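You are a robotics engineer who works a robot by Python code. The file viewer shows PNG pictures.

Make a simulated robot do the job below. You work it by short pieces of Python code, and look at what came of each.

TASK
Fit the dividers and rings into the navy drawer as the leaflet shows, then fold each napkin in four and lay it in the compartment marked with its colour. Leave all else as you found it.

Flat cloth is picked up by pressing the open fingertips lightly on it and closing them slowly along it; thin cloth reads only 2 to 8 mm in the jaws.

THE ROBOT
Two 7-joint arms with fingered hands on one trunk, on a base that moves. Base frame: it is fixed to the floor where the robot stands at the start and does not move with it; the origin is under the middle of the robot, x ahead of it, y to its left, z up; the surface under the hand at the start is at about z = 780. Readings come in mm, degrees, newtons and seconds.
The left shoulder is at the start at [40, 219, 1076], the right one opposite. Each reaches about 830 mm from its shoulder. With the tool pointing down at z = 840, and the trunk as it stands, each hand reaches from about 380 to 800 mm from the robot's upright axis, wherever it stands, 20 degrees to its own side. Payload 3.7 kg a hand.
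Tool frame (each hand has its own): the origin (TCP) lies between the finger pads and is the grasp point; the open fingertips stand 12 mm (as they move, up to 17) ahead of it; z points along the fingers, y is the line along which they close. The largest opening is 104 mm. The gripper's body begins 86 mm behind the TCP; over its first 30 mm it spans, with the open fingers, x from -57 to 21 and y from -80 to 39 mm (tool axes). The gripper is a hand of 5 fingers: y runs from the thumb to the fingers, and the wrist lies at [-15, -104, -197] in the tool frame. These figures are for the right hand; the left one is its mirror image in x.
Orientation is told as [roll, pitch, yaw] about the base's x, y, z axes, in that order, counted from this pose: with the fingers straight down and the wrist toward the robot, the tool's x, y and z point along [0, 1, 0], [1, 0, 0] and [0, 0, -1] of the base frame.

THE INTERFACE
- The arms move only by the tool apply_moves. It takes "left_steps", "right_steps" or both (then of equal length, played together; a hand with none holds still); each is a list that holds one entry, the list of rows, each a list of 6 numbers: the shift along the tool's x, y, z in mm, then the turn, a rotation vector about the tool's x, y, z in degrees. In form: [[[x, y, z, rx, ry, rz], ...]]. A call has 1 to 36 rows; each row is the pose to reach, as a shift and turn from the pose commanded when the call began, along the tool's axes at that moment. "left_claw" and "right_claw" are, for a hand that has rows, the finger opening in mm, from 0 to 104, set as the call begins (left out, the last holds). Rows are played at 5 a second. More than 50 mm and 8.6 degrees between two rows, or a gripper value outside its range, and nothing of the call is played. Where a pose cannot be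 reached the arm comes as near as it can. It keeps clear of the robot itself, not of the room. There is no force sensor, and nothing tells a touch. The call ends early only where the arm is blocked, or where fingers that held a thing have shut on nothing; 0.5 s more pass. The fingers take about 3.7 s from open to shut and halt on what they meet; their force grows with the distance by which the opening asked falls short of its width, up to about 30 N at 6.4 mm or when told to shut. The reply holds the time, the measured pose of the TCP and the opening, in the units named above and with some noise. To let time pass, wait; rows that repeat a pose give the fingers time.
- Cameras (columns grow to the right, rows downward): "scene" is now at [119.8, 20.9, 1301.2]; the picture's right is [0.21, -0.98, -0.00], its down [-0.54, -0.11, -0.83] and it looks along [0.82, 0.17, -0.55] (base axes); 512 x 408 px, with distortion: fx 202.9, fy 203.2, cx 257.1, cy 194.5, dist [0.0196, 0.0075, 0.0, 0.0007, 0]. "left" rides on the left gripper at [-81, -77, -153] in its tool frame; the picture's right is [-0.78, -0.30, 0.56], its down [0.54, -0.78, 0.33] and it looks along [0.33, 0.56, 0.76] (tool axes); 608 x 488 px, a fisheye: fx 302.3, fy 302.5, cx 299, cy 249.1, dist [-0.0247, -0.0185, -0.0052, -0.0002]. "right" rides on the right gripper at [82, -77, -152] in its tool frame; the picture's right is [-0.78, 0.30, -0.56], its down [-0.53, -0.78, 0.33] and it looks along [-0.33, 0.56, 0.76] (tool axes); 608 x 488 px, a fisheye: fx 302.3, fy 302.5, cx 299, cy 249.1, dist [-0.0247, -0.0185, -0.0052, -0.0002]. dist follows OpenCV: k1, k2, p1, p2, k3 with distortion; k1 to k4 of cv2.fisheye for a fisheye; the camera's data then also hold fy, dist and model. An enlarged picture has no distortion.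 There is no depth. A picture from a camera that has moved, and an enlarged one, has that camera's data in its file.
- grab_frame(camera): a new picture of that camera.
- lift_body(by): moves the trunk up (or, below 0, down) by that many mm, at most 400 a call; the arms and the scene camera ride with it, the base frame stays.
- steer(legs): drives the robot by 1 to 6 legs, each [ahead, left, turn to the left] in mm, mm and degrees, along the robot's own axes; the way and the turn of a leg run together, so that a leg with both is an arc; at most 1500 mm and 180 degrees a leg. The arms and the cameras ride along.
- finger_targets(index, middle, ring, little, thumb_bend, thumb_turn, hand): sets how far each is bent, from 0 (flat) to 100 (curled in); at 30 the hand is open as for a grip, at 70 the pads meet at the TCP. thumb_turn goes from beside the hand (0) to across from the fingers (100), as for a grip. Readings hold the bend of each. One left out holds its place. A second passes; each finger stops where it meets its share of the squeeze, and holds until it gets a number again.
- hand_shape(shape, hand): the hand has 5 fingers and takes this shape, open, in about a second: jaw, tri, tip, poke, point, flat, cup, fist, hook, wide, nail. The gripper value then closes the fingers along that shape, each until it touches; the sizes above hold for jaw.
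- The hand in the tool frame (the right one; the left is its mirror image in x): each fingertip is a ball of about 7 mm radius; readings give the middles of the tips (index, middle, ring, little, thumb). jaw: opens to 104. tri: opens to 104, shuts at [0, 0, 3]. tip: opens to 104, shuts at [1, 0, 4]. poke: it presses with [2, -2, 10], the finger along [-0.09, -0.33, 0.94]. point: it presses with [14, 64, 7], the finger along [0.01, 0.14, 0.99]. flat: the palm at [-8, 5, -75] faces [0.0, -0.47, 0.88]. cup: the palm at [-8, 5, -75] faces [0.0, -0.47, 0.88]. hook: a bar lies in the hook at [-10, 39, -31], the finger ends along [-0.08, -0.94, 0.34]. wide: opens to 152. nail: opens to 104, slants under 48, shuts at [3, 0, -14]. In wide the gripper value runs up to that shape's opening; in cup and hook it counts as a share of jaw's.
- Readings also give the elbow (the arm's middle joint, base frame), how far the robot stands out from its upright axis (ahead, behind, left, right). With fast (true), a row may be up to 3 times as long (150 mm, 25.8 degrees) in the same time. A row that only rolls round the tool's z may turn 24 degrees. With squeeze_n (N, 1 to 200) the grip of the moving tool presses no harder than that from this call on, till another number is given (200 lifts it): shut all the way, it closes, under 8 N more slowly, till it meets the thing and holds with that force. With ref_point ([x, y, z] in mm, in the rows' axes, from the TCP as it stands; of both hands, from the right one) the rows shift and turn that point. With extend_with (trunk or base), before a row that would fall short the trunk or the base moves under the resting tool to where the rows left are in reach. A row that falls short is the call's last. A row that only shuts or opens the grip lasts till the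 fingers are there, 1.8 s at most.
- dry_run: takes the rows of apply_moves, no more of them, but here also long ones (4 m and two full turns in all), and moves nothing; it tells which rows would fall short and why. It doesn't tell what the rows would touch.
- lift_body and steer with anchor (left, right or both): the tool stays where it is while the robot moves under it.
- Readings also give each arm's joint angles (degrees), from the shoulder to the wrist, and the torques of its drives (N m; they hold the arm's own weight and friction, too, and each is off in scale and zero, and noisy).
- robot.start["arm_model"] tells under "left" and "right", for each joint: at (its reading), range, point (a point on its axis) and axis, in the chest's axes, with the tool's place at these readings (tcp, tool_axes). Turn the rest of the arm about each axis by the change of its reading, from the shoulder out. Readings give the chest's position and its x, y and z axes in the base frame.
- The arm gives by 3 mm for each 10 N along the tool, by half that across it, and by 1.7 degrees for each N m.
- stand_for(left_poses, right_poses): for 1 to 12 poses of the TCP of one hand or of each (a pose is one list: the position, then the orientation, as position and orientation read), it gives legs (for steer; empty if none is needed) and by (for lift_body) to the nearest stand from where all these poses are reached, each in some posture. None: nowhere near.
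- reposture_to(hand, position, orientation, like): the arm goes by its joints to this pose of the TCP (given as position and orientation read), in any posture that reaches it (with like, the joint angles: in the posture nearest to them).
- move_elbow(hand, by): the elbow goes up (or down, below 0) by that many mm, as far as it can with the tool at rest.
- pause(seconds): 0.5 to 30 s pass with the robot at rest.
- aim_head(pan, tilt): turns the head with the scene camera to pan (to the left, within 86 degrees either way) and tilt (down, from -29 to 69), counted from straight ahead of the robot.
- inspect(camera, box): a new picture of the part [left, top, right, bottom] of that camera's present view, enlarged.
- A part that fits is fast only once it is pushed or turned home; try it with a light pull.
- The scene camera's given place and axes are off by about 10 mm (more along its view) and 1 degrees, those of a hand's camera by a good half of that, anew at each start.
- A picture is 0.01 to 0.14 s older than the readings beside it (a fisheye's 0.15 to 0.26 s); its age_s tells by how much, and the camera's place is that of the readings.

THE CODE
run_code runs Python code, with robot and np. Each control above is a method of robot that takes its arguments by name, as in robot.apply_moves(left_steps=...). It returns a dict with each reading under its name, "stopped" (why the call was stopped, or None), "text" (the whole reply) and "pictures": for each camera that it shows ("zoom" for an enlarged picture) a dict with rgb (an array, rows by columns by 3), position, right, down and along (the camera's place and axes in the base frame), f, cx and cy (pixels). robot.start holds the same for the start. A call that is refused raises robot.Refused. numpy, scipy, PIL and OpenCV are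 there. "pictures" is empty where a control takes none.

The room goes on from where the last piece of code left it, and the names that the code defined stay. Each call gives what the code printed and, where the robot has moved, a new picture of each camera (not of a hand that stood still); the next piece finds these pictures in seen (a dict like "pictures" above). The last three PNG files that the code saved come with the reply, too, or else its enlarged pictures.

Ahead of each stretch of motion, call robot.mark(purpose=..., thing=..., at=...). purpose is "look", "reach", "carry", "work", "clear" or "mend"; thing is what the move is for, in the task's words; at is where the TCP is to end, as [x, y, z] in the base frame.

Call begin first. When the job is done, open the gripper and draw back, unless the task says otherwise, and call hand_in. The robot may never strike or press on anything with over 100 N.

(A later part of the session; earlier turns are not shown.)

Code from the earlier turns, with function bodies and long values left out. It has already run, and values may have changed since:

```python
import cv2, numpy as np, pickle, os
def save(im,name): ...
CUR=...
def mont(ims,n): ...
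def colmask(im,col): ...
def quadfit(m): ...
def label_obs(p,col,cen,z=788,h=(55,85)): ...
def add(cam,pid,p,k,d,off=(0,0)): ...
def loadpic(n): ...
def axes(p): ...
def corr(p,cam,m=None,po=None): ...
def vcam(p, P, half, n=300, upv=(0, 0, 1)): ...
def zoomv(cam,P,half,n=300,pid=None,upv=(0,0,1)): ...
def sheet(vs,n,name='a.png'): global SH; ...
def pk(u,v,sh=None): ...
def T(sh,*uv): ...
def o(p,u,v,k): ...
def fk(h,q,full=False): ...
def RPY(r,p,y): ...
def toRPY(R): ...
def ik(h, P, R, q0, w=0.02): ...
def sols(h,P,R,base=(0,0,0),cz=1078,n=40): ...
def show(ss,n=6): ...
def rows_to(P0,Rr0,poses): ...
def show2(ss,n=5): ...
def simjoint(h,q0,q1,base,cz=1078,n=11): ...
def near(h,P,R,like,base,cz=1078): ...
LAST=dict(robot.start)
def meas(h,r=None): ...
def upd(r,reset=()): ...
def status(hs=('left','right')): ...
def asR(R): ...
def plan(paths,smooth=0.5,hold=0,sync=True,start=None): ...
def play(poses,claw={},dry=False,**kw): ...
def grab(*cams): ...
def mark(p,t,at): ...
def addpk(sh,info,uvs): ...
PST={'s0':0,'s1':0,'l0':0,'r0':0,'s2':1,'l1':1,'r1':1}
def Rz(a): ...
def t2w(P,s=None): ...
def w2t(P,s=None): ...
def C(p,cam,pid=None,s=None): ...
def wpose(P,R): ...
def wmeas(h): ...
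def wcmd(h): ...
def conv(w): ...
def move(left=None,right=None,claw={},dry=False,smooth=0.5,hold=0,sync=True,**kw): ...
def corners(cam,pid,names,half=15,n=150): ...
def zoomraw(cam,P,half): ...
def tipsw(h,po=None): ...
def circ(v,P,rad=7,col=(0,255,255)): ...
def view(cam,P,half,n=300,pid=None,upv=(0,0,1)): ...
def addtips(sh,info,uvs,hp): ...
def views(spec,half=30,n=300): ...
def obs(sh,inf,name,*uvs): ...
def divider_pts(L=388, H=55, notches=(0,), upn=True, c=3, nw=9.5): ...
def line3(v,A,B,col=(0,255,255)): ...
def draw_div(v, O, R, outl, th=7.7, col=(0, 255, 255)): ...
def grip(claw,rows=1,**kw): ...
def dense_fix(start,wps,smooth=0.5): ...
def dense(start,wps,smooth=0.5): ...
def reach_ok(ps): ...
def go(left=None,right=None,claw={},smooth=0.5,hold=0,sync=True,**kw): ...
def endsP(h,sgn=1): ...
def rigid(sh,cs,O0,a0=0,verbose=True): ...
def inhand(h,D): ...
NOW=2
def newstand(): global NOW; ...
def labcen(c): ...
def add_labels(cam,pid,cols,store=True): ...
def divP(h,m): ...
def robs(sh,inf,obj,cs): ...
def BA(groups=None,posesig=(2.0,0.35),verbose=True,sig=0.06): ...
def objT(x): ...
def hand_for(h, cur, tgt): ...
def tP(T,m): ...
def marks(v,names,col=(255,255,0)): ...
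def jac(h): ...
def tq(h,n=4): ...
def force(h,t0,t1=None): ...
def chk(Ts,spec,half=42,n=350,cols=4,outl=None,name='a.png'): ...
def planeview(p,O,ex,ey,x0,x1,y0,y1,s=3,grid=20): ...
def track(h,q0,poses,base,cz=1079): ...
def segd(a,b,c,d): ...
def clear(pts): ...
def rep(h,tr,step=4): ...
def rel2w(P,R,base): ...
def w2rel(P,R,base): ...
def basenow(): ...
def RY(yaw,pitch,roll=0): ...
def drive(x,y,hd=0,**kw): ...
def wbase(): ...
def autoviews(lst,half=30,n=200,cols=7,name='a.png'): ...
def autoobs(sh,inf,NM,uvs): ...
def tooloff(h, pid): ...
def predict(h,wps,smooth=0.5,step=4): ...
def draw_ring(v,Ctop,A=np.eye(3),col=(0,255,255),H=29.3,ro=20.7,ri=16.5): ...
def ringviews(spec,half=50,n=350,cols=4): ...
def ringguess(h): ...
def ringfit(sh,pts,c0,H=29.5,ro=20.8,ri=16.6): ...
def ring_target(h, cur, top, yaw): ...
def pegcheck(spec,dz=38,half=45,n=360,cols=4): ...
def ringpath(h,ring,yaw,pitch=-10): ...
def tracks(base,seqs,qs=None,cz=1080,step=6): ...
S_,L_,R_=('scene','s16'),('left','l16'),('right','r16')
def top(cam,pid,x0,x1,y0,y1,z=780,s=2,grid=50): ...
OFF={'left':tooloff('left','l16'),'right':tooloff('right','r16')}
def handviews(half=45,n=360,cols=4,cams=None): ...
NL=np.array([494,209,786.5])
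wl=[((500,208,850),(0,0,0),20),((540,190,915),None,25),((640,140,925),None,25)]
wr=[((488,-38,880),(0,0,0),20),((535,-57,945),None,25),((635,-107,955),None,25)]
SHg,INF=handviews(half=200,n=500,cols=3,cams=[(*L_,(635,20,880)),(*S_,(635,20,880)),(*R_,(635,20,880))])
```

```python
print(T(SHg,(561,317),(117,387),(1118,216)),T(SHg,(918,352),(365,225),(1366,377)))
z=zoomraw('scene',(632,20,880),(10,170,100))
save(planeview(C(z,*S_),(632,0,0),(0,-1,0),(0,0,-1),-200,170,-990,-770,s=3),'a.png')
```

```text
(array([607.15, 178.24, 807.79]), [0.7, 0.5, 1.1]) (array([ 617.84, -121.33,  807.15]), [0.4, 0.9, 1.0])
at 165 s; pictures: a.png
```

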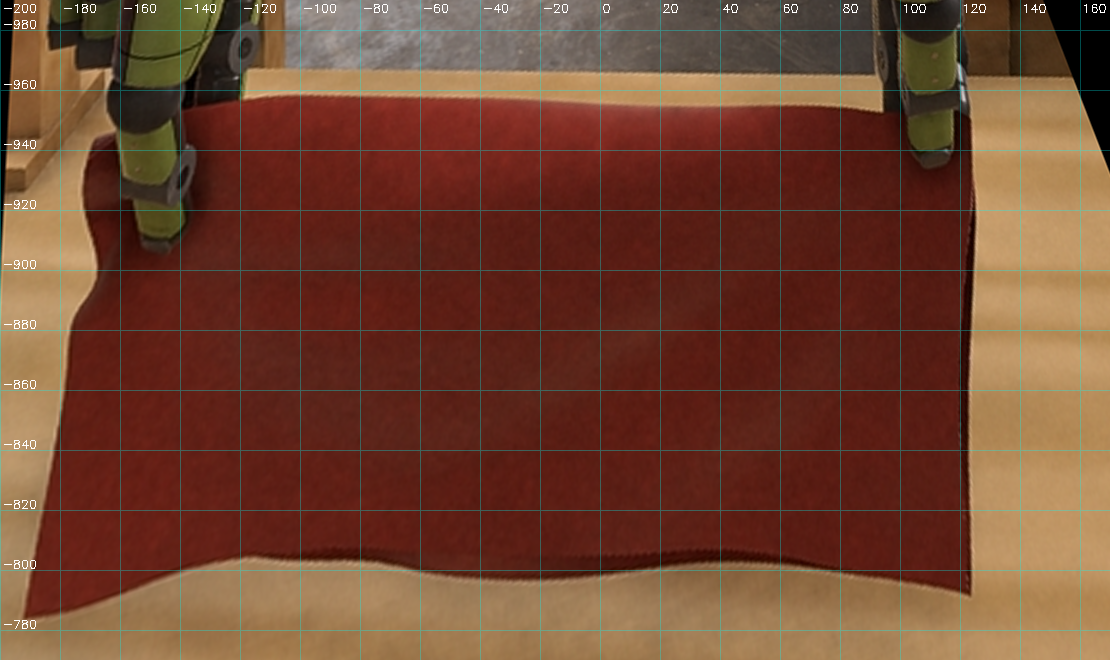

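```python
wr=[((642,-107,931),RY(0,-12),14),((600,-107,912),RY(0,-18),18),((545,-107,870),RY(0,-25),20),((495,-107,825),RY(0,-30),20),((470,-107,805),None,14)]
wl=[((646,141,901),RY(0,-12),14),((604,141,884),RY(0,-18),18),((554,141,848),RY(0,-25),18),((516,141,817),RY(0,-30),15),((498,141,805),None,9.5)]
mark('work','red napkin',(498,141,805))
go(left=wl,right=wr,smooth=0.6);status()
grab('scene','left','right')
save(mont([top(*S_,400,700,-170,220,grid=20),top(*L_,400,700,-170,220,grid=20)],2),'b.png')
```

```text
t 168.1 base [8.1, -112.2, 4.9] chest [10.6, -108.9, 1080.6]
left [497.5, 140.6, 804.9] [-0.2, -29.8, -0.1] open 0.0 q [81.6, 59.7, -114.6, 124.3, -8.8, -59.4, 104.3] elbow [181.0, 390.0, 1044.9] cmd [497.16 140.93 805.  ]
right [468.7, -107.2, 805.2] [0.0, -29.7, 0.3] open 0.0 q [80.2, 18.8, -114.3, 122.1, 6.6, -103.4, 116.0] elbow [375.0, -384.2, 1018.9] cmd [ 469.04 -107.05  805.  ]
at 168 s; pictures: scene, right, left, b.png
```

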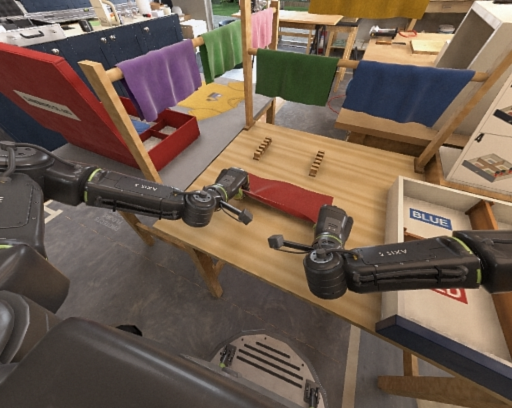

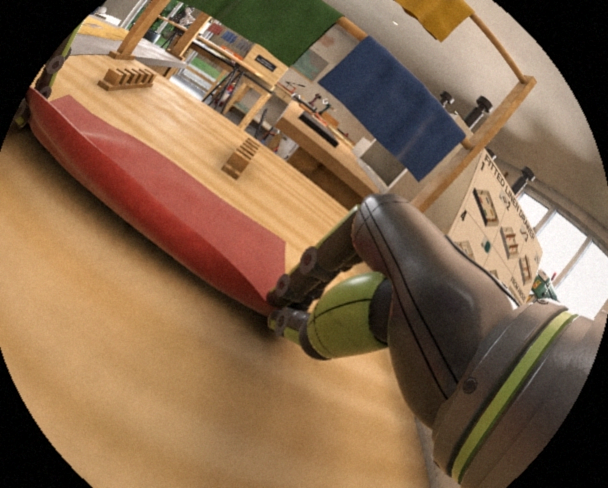

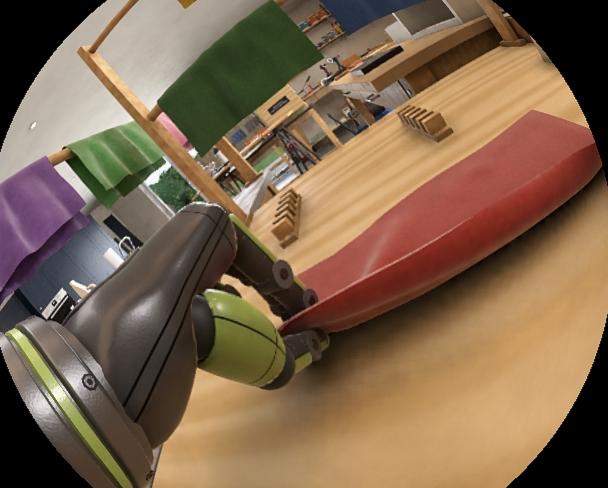

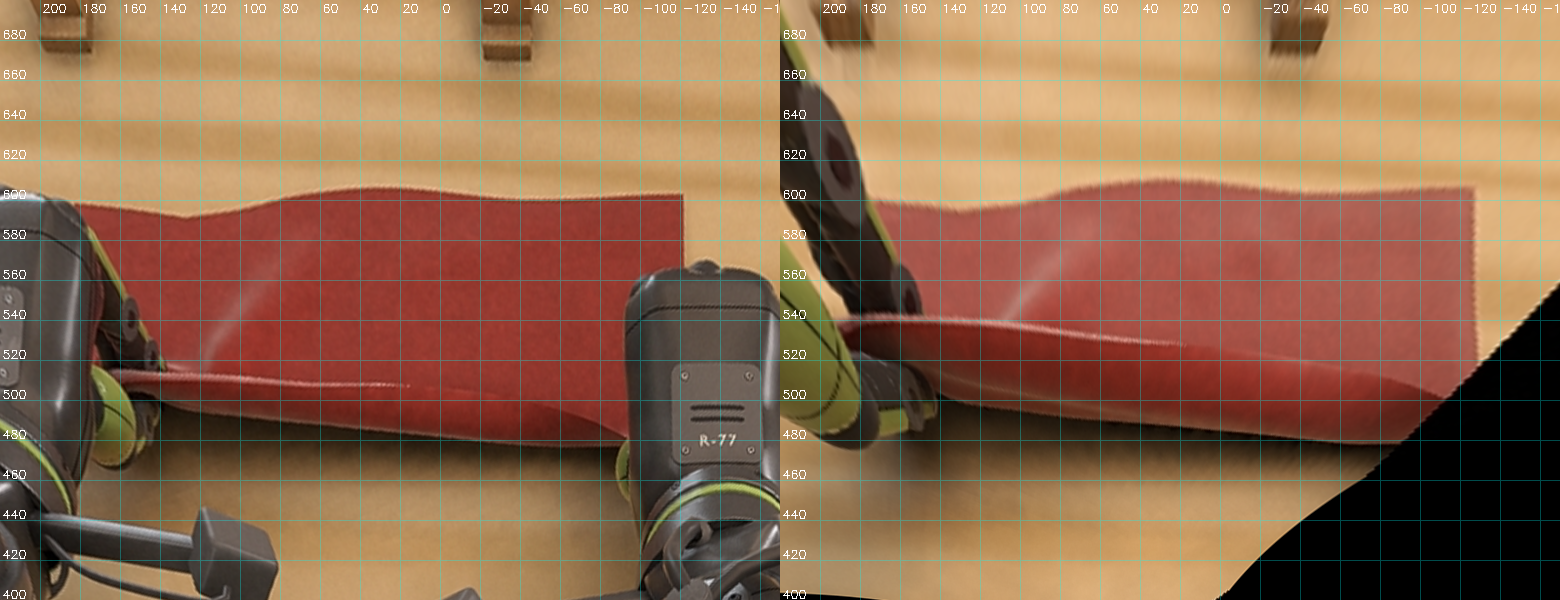

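```python
mark('work','red napkin',(490,141,806))
go(left=[((490,141,806),RY(0,-46),6,5)],right=[((464,-107,806),RY(0,-36),6,5)])
mark('clear','red napkin',(440,141,880))
go(left=[(None,None,-3),((455,141,845),None,16),((440,150,900),RY(-20,-20),30)],right=[(None,None,-3),((436,-107,846),None,16),((440,-130,900),RY(20,-15),30)],claw={'left':26,'right':26});status()
grab('scene','left','right')
save(mont([top(*S_,400,700,-170,220,grid=20),top(*L_,400,700,-170,220,grid=20)],2),'b.png')
```

```text
t 174.5 base [8.1, -112.2, 4.9] chest [10.3, -109.3, 1080.0]
left [439.3, 149.6, 900.2] [-0.2, -20.1, -20.1] open 26.8 q [107.6, 78.9, -116.1, 133.0, 42.9, -35.8, 54.2] elbow [83.0, 425.1, 1094.0] cmd [439.17 149.96 900.  ]
right [438.4, -130.4, 900.5] [0.1, -15.0, 19.9] open 27.5 q [98.2, 38.3, -102.3, 136.2, 36.3, -77.9, 93.0] elbow [341.1, -482.9, 1111.0] cmd [ 439.03 -130.04  900.  ]
at 175 s; pictures: scene, right, left, b.png
```

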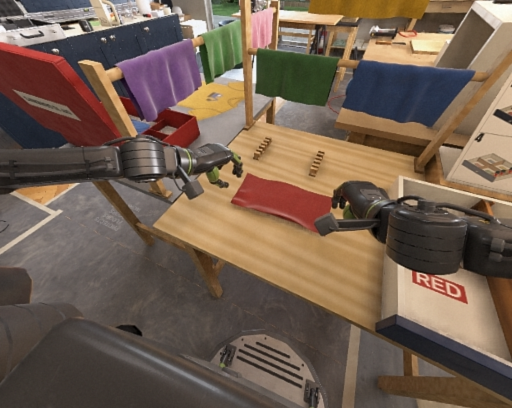

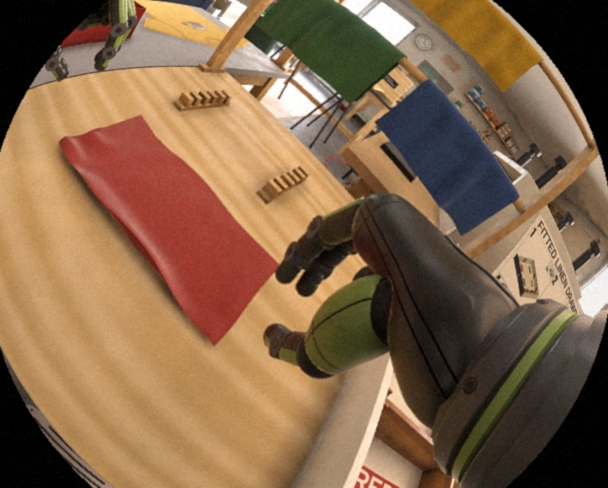

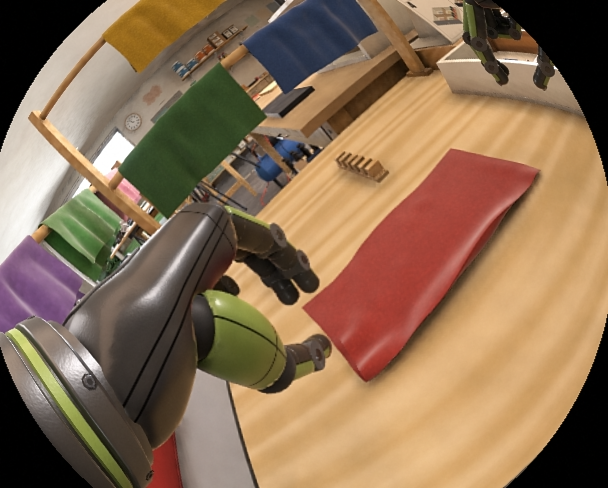

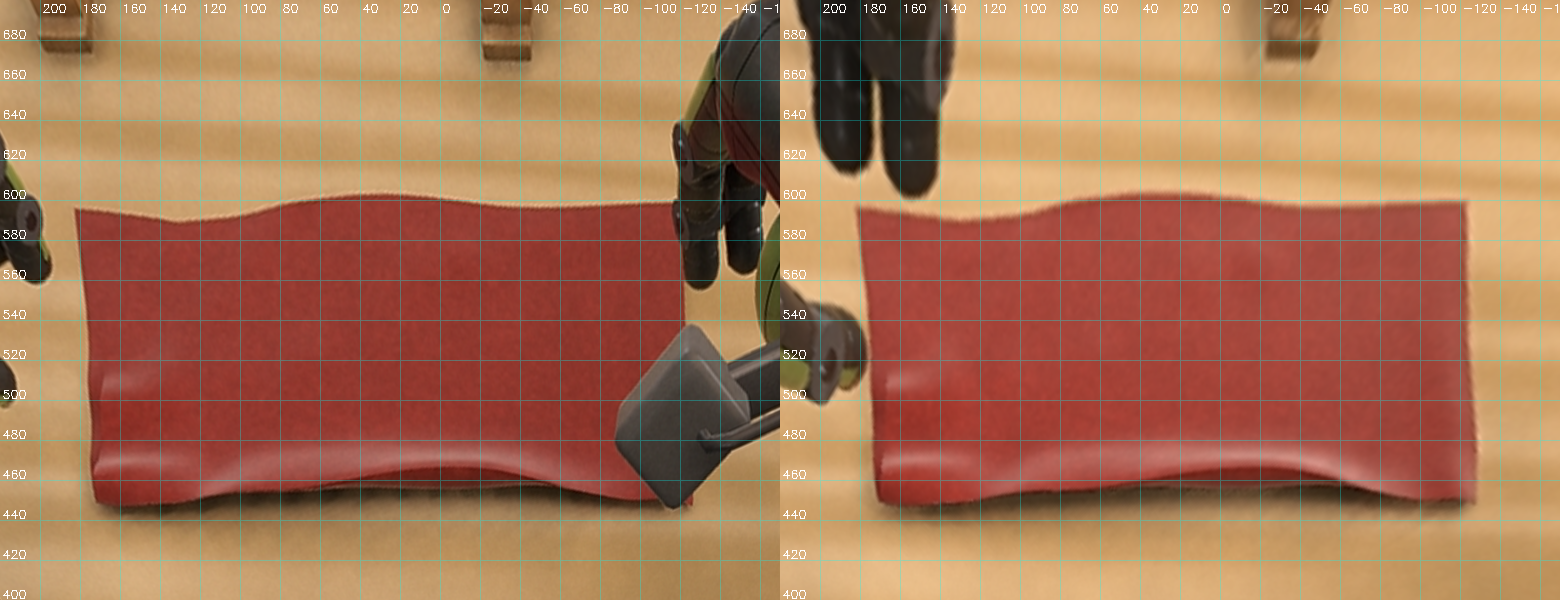

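```python
NR=np.array([517,27,789.5])-OFF['right']*[1,1,0]
wr=[((500,-10,870),RY(80,0),35),(NR+[0,0,40],RY(93,0),25),(NR+[0,0,9],None,12),(NR,None,4)]
predict('right',wr+[((517,27,960),None,30),((392,-318,970),RY(89,0),40),((392,-415,805),None,20)],step=6)
mark('reach','red napkin',NR)
go(right=wr,claw={'right':80});print(LAST['right_position'],LAST['right_fingertips'])
mark('work','red napkin',NR)
grip({'right':0},rows=3,squeeze_n=14);status(['right']);print(LAST['right_fingertips'])
grab('scene','left','right')
save(mont([top(*S_,400,700,-170,220,grid=20),top(*L_,400,700,-170,220,grid=20)],2),'b.png')
SHg,INF=handviews(half=110,n=480,cols=3,cams=[(*L_,(517,27,800)),(*R_,(517,27,800)),(*S_,(517,27,800))])
```

```text
right min clear 394 max err 0.0
   q [  99.   38. -102.  135.   37.  -76.   91.] elbow [ 341. -483. 1113.] clear 522
   q [ 104.   27. -109.  104.   81.  -37.   26.] elbow [ 362. -427. 1141.] clear 473
   q [ 86.   8. -98.  66. 113. -50. -40.] elbow [ 385. -323. 1056.] clear 394
   q [ 92.   9. -96.  67. 115. -54. -38.] elbow [ 386. -327. 1085.] clear 396
   q [102.  30. -93.  91. 119. -61. -30.] elbow [ 357. -442. 1139.] clear 510
   q [105.  72. -90. 115. 124. -72. -42.] elbow [ 205. -609. 1109.] clear 708
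   q [ 95.  83. -97. 113. 122. -68. -61.] elbow [ 153. -630. 1081.] clear 708
   q [  88.   85. -102.  107.  122.  -62.  -75.] elbow [ 143. -633. 1072.] clear 708
[515.3, 28.2, 792.9] [[8.3, 47.0, 4.0], [-8.7, 47.2, 2.6], [-24.9, -6.6, -54.7], [-36.7, -8.3, -62.4], [0.3, -47.8, 2.5]]
t 181.9 base [8.1, -112.2, 4.9] chest [10.4, -109.0, 1079.7]
right [515.0, 27.9, 791.9] [0.1, -0.1, 92.9] open 18.0 q [83.0, 8.0, -96.3, 64.8, 110.6, -50.0, -41.1] elbow [382.8, -323.1, 1037.0] cmd [515.28  27.82 789.5 ]
[[8.2, 11.1, 2.2], [-9.4, 8.2, 1.3], [-25.2, -7.7, -63.0], [-36.1, -7.3, -68.1], [0.0, -8.2, -0.6]]
at 183 s; pictures: scene, right, b.png, a.png
```

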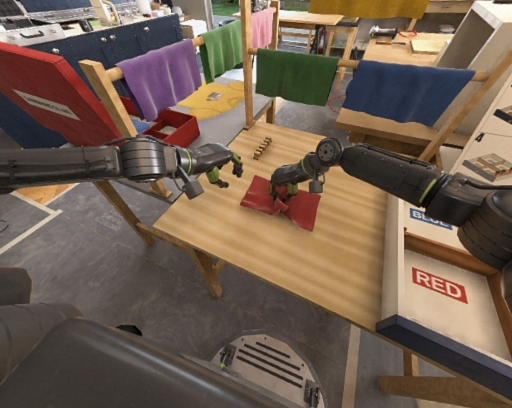

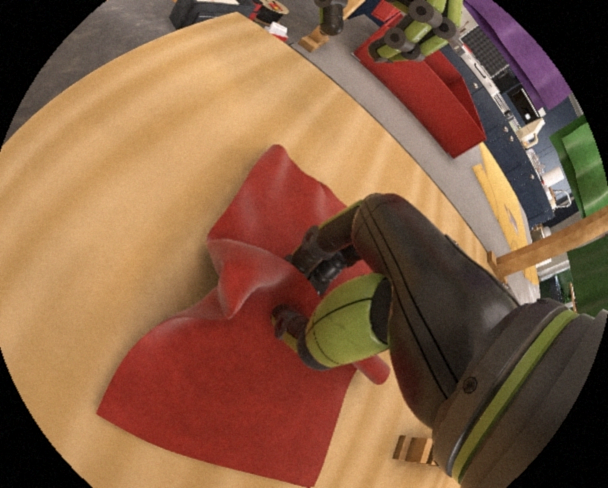

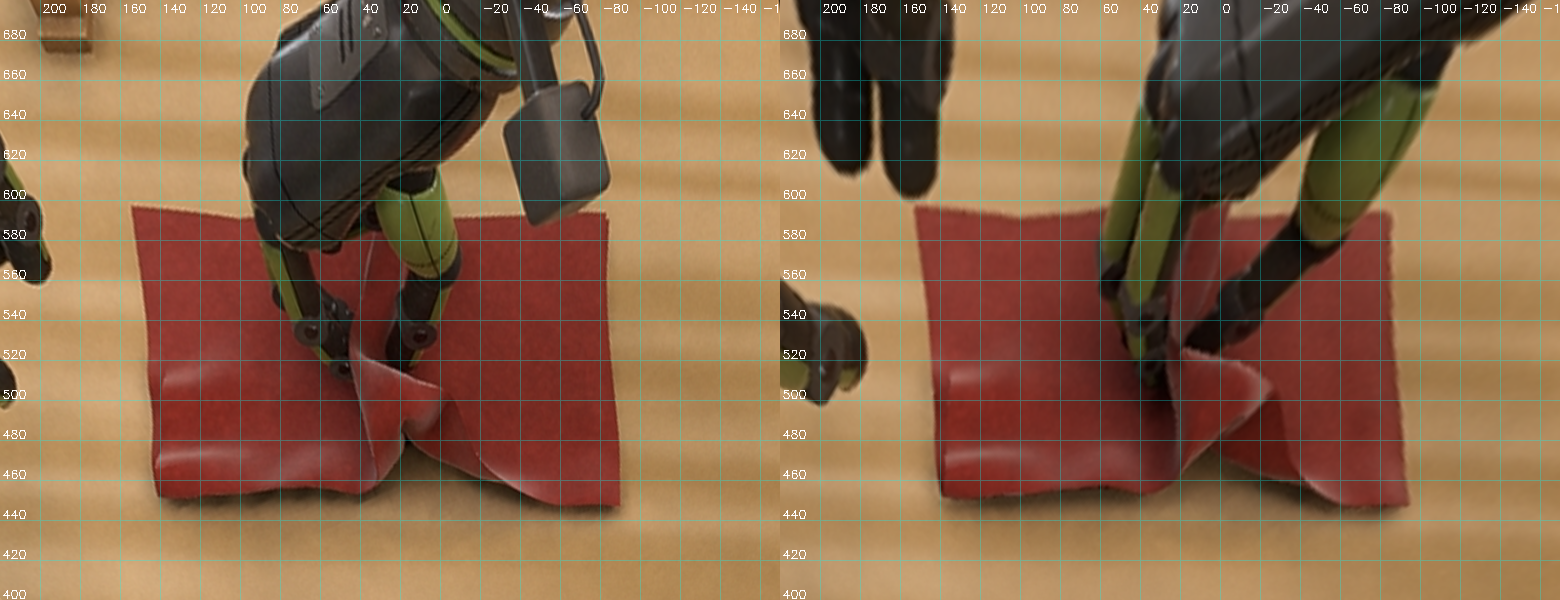

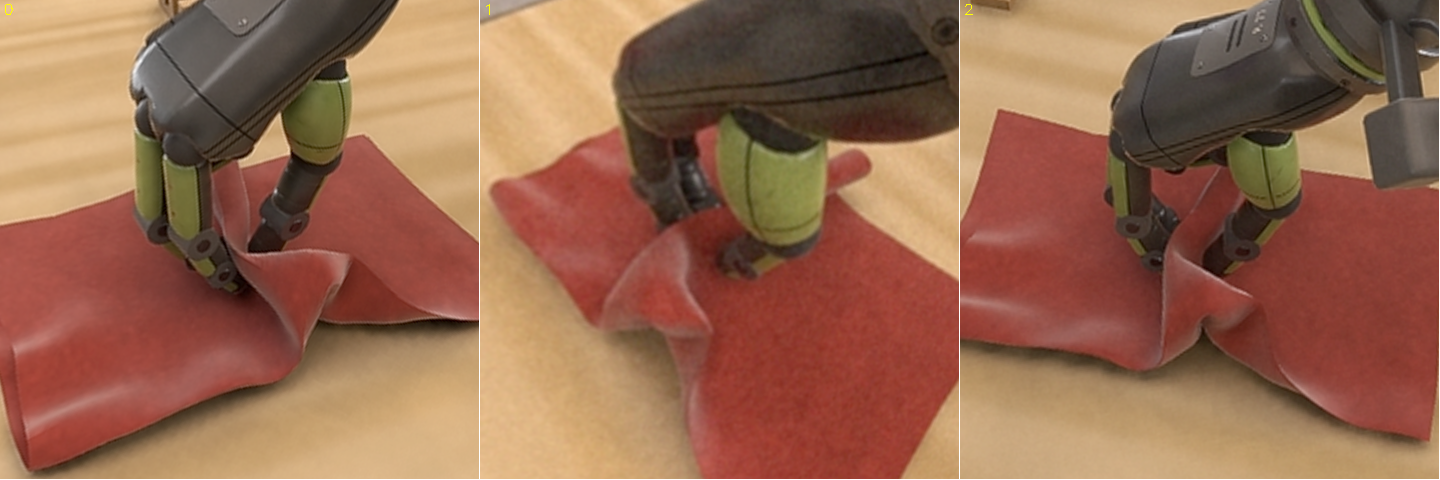

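```python
mark('work','red napkin',(510,10,945))
go(right=[(NR+[0,0,30],None,12),(NR+[0,0,110],None,22),((505,0,950),None,22)],smooth=0.7);status(['right']);print(LAST['right_fingertips'])
SHg,INF=handviews(half=130,n=480,cols=3,cams=[(*L_,(505,0,900)),(*R_,(505,0,900)),(*S_,(505,0,900))])
```

```text
t 185.4 base [8.1, -112.2, 4.9] chest [10.8, -108.8, 1079.3]
right [503.7, -0.5, 950.3] [0.1, 0.0, 93.0] open 5.6 q [98.6, 14.8, -90.6, 74.4, 116.7, -61.6, -32.6] elbow [380.9, -360.0, 1123.9] cmd [504.09  -0.07 950.  ]
[[9.8, 7.8, 2.9], [-8.8, 3.9, 3.4], [-25.5, -4.1, -65.4], [-37.2, -5.0, -71.2], [1.5, -8.0, 1.6]]
at 187 s; pictures: scene, right, a.png
```

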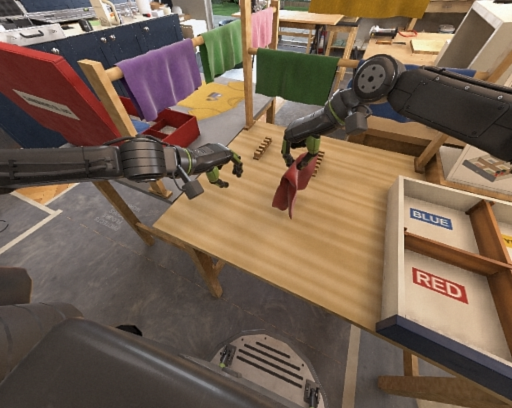

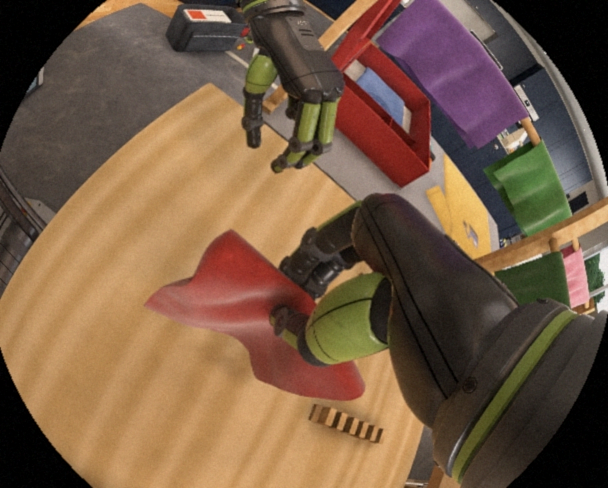

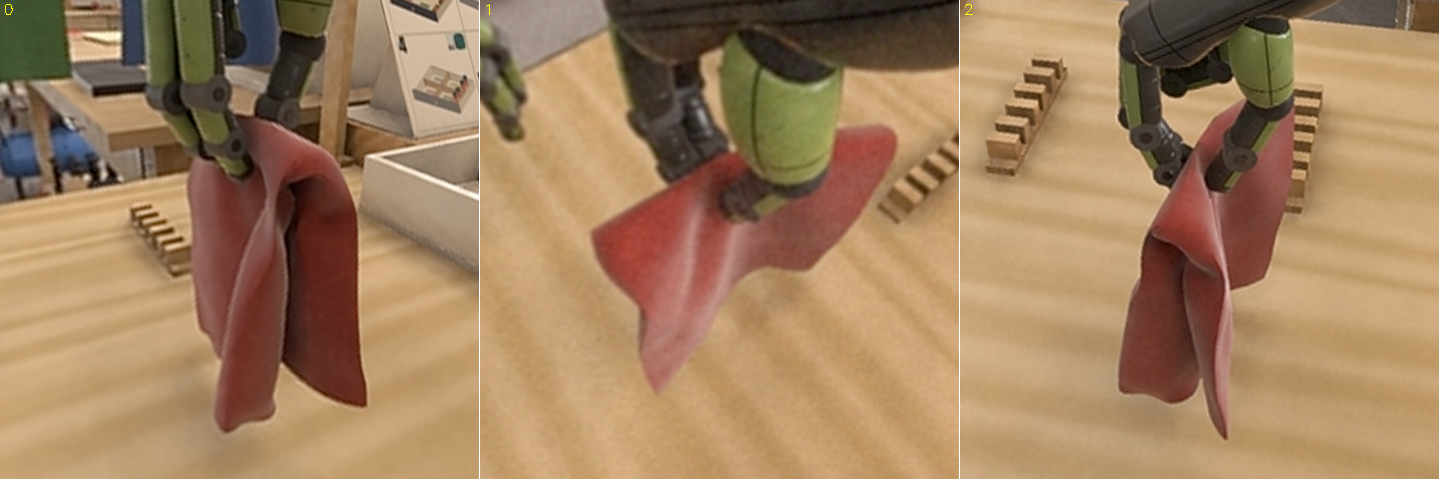

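```python
print('R near',T(SHg,(366,405),(657,392),(1226,438)))
print('L near',T(SHg,(226,433),(1122,392)))
print('R far',T(SHg,(808,270),(1266,280)))
print('spine near',T(SHg,(595,232),(1155,232)), 'spine far',T(SHg,(890,130),(1285,95)))
print('L other',T(SHg,(272,415),(1180,403)))
print(wmeas('right')[0])
```

```text
R near (array([428.58, -27.88, 832.55]), [2.0, 2.5, 0.9])
L near (array([456.35,  36.06, 820.82]), [0.1, 0.1])
R far (array([566.5 , -30.17, 813.02]), [1.8, 1.8])
spine near (array([450.26,  12.57, 955.88]), [1.5, 1.5]) spine far (array([587.74, -31.1 , 945.28]), [4.2, 4.2])
L other (array([462.33,   3.91, 810.56]), [0.2, 0.2])
[504.61  -0.43 950.3 ]
at 187 s; pictures: none, as the robot has not moved
```

```python
Y=100
wr=[((420,-150,950),RY(Y,0),35),((391,-240,948),None,30),((391,-340,940),None,24),((391,-400,895),None,18),((391,-430,855),RY(Y,-4),14),((391,-439,828),RY(Y,-6),10)]
predict('right',wr,step=6)
mark('carry','red napkin',(391,-439,828))
go(right=wr,smooth=0.7);upd(robot.aim_head(pan=-25,tilt=50));status(['right'])
grab('scene','right');S_=('scene','s17');PST['s17']=NOW
save(mont([top(*S_,270,520,-510,-250,z=790,s=2.5,grid=20),top(*R_,270,520,-510,-250,z=790,s=2.5,grid=20)],2),'b.png')
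SHg,INF=handviews(half=120,n=560,cols=2,cams=[(*R_,(391,-385,800)),(*S_,(391,-385,800))])
```

```text
right min clear 435 max err 0.0
   q [ 99.  16. -91.  76. 117. -62. -33.] elbow [ 380. -365. 1125.] clear 435
   q [ 99.  50. -88. 110. 121. -66. -38.] elbow [ 303. -535. 1113.] clear 600
   q [ 97.  74. -87. 112. 127. -78. -58.] elbow [ 198. -614. 1092.] clear 707
   q [ 90.  83. -91. 105. 127. -79. -78.] elbow [ 152. -630. 1077.] clear 707
   q [ 84.  84. -95.  97. 132. -76. -91.] elbow [ 148. -631. 1070.] clear 707
   q [ 84.  84. -95.  97. 132. -76. -91.] elbow [ 148. -631. 1070.] clear 707
t 194.7 base [8.1, -112.2, 4.9] chest [10.1, -109.7, 1079.8]
right [390.3, -439.3, 827.6] [0.1, -6.3, 99.8] open 5.6 q [80.8, 83.7, -92.3, 97.2, 131.9, -76.0, -91.4] elbow [148.2, -632.1, 1068.0] cmd [ 389.88 -439.01  828.  ]
at 195 s; pictures: scene, right, b.png, a.png
```

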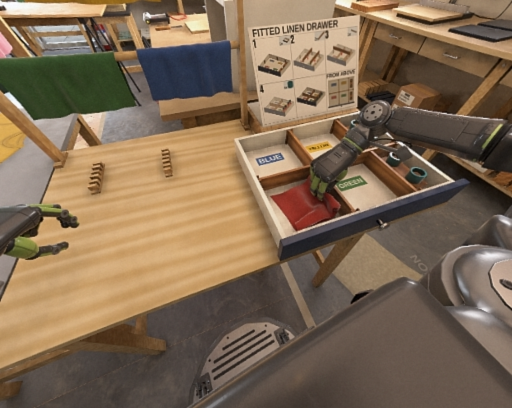

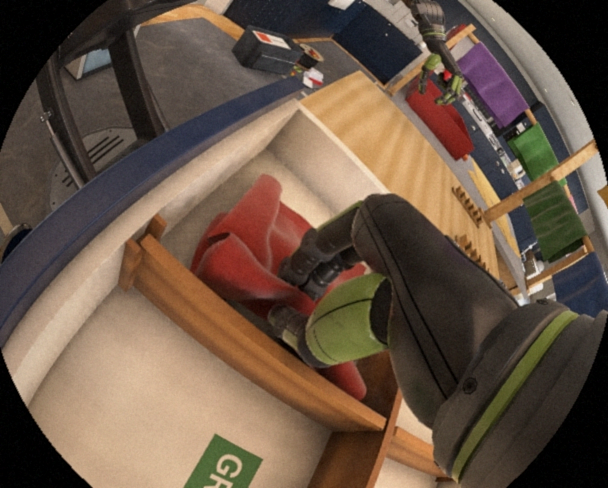

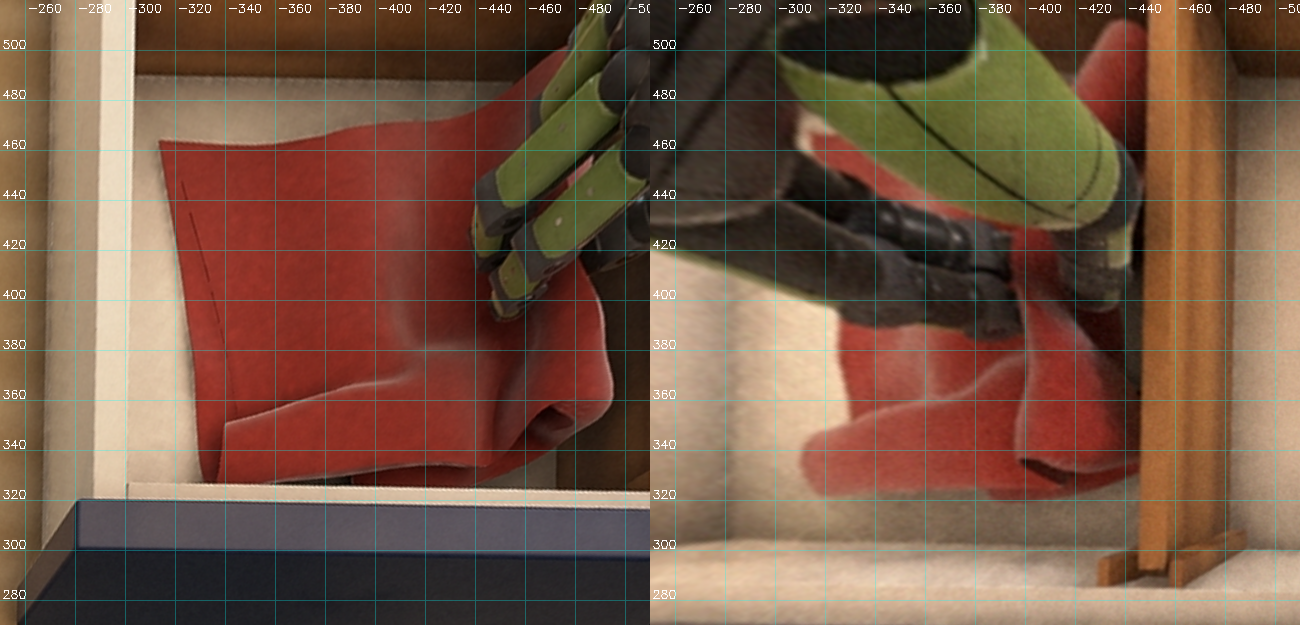

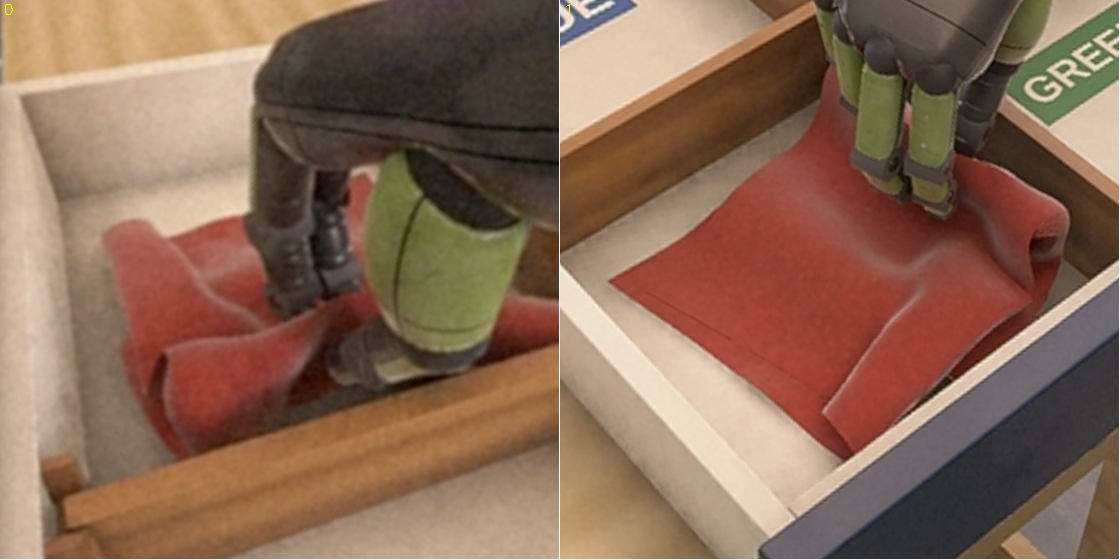

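```python
status()
grab('scene','right','left')
print(CUR.keys())
import inspect as _i
from PIL import Image
Image.fromarray(CUR['right']['rgb']).resize((1216,976)).save('r_now.png')
Image.fromarray(CUR['scene']['rgb']).resize((1024,816)).save('s_now.png')
```

```text
t 194.7 base [8.1, -112.2, 4.9] chest [10.1, -109.7, 1079.8]
left [439.4, 149.2, 900.0] [-0.1, -20.1, -20.0] open 26.8 q [107.6, 78.8, -116.1, 133.0, 42.9, -35.8, 54.2] elbow [83.0, 425.1, 1092.9] cmd [439.17 149.96 900.  ]
right [390.3, -439.3, 827.6] [0.1, -6.3, 99.8] open 5.6 q [80.8, 83.7, -92.3, 97.2, 131.9, -76.0, -91.4] elbow [148.2, -632.1, 1068.0] cmd [ 389.88 -439.01  828.  ]
dict_keys(['scene', 'left', 'right'])
at 195 s; pictures: r_now.png, s_now.png
```

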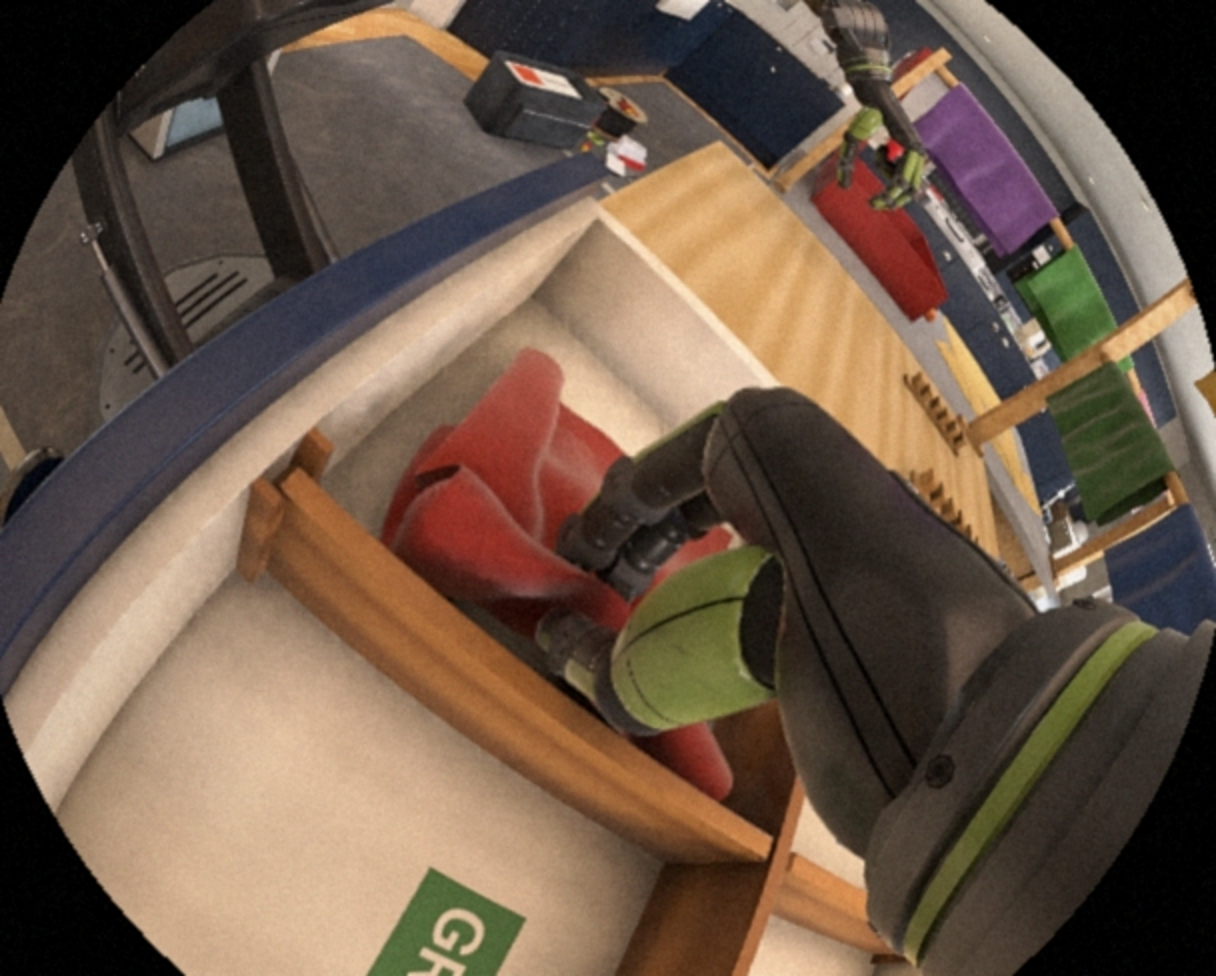

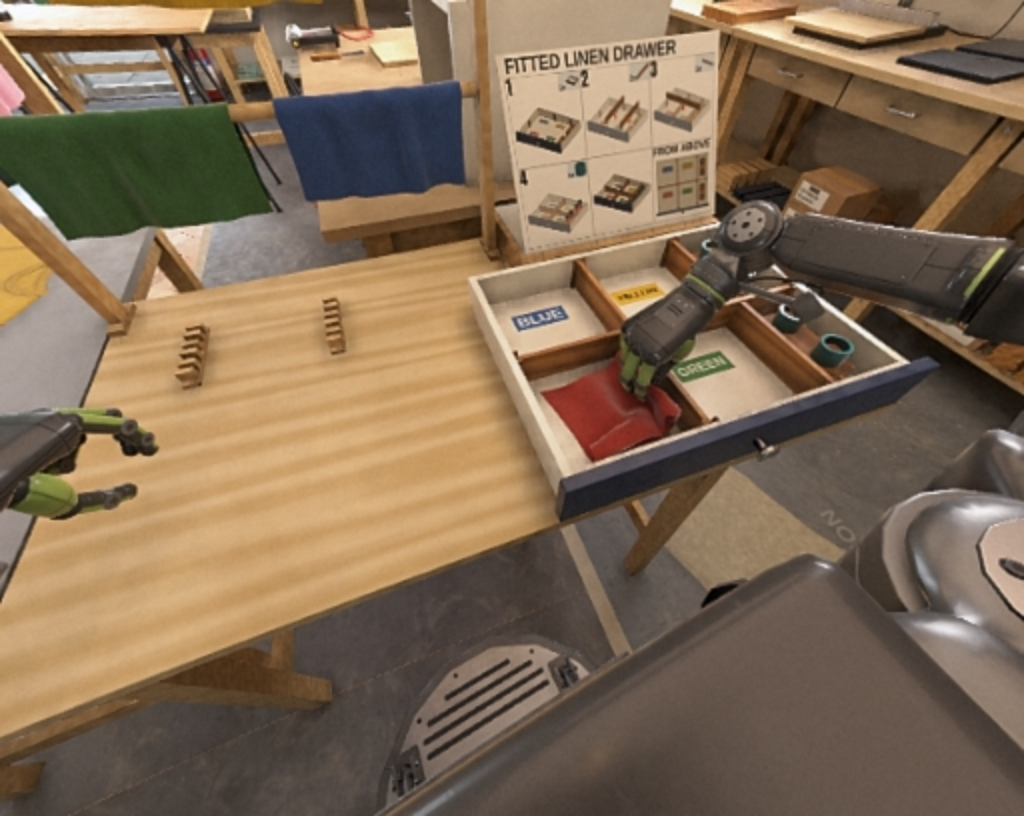

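```python
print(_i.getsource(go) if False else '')
r=robot.inspect(camera='scene',box=[255,155,365,245])
Image.fromarray(r['pictures']['zoom']['rgb']).resize((1100,900)).save('z1.png')
r=robot.inspect(camera='right',box=[160,140,420,420])
im=Image.fromarray(r['pictures']['zoom']['rgb']); print(im.size); im.resize((im.size[0]*2,im.size[1]*2)).save('z2.png')
print(tipsw('right') if callable(tipsw) else tipsw)
```

```text
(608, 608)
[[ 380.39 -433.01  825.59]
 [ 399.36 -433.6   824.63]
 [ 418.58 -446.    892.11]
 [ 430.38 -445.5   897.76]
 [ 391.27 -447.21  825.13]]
at 195 s; pictures: z1.png, z2.png
```

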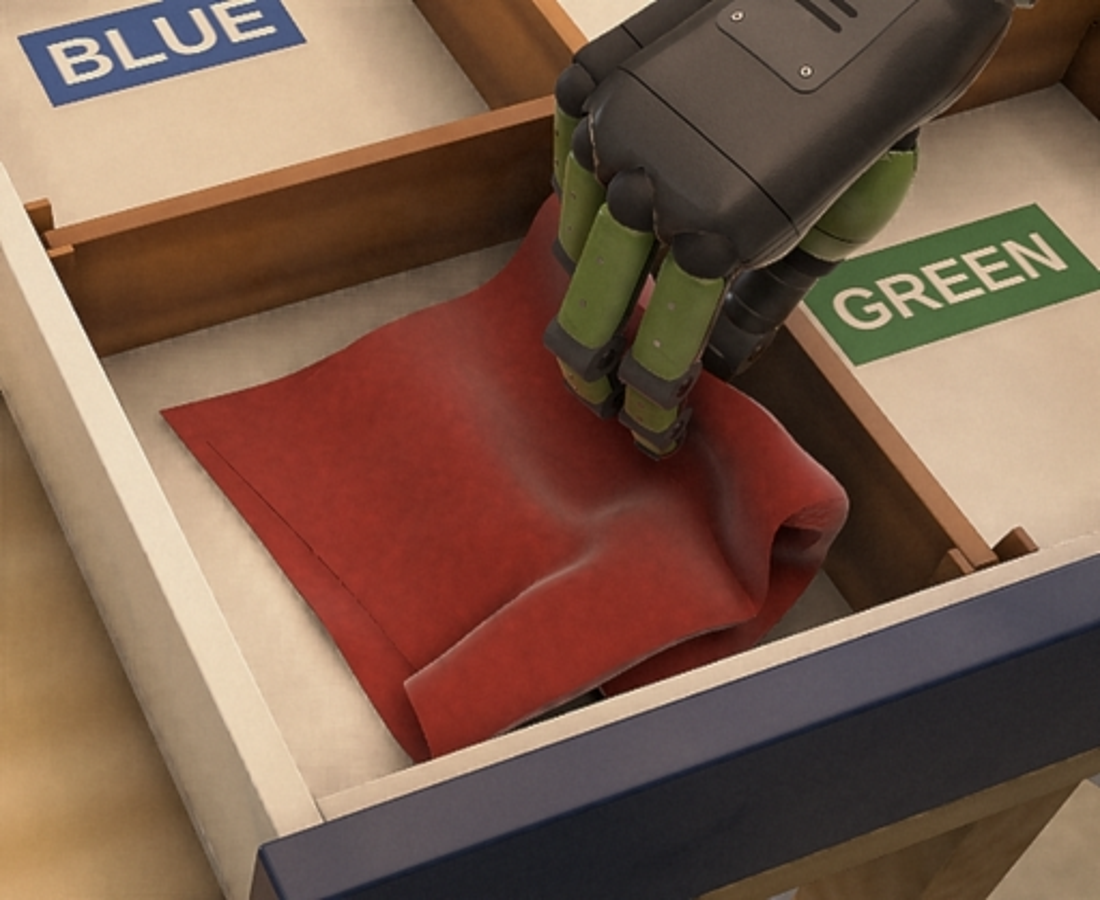

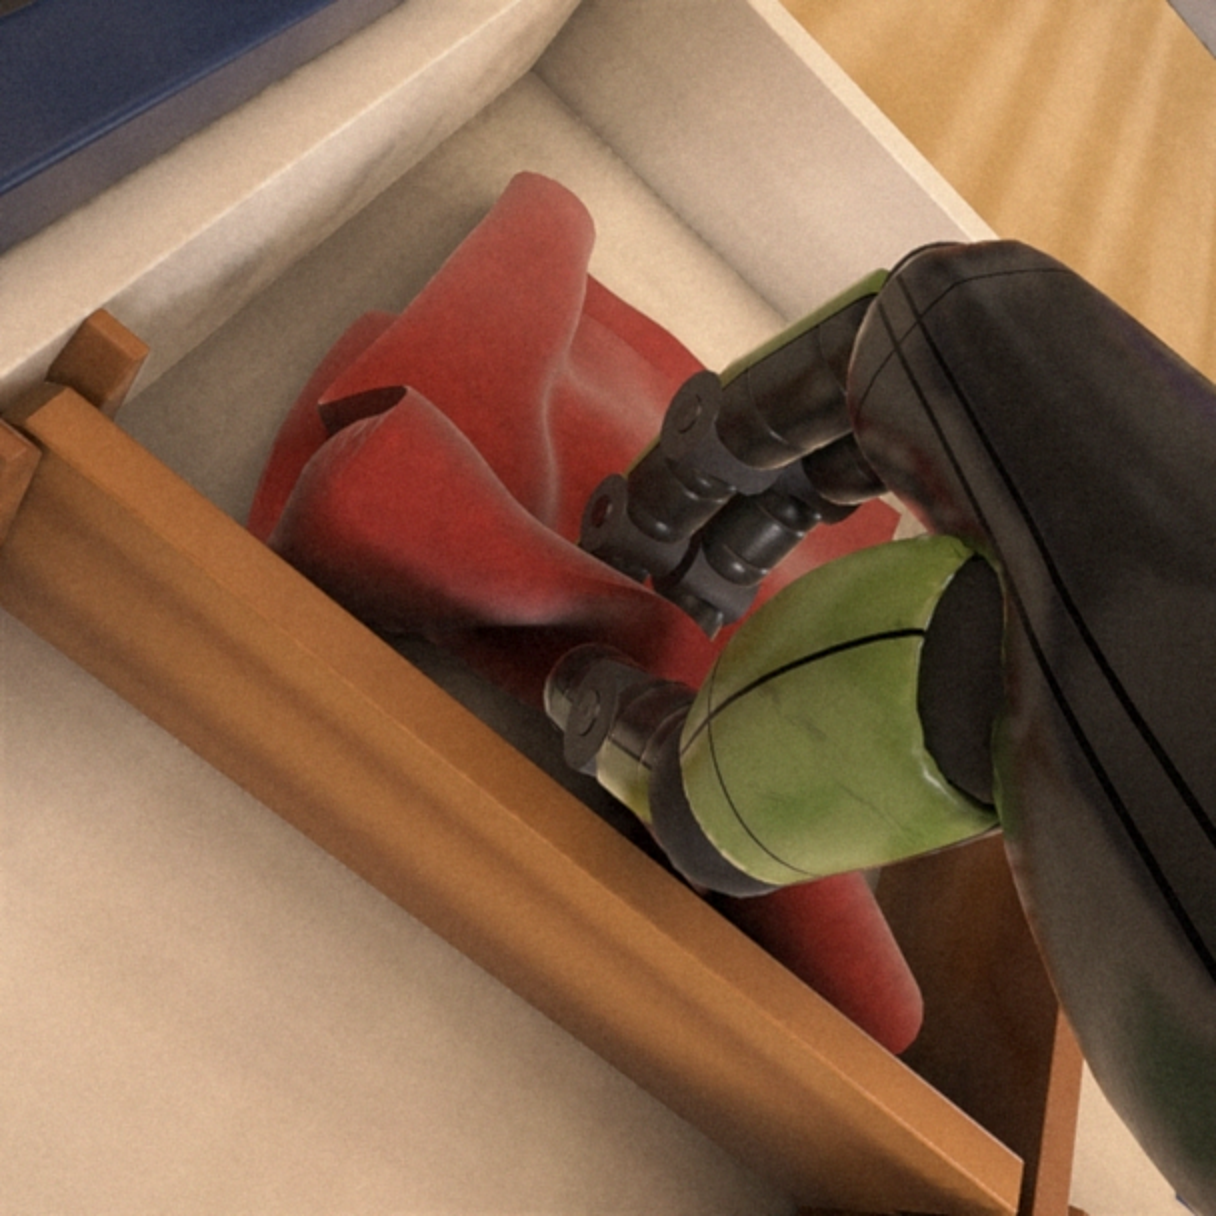

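```python
mark('clear','red napkin',[391,-441,905])
R=RY(100,-6)
go(right=[((391,-439,827),R,-4),((391,-441,850),R,10),((391,-441,905),R,25)],claw={'right':26})
status()
r=robot.inspect(camera='scene',box=[255,155,365,245])
Image.fromarray(r['pictures']['zoom']['rgb']).resize((1100,900)).save('z1.png')
r=robot.inspect(camera='right',box=[160,140,420,420])
im=Image.fromarray(r['pictures']['zoom']['rgb']); im.resize((im.size[0]*2,im.size[1]*2)).save('z2.png')
```

```text
t 197.9 base [8.1, -112.3, 4.9] chest [10.0, -109.8, 1079.8]
left [439.2, 149.1, 900.2] [-0.1, -20.1, -20.0] open 26.8 q [107.6, 78.8, -116.1, 133.0, 42.9, -35.8, 54.2] elbow [83.0, 425.1, 1092.9] cmd [439.17 149.96 900.  ]
right [389.8, -441.8, 905.0] [0.0, -6.2, 100.0] open 27.2 q [86.8, 85.0, -84.7, 98.3, 132.8, -86.1, -82.6] elbow [141.8, -633.9, 1077.0] cmd [ 389.87 -441.01  905.  ]
at 198 s; pictures: scene, right, z1.png, z2.png
```

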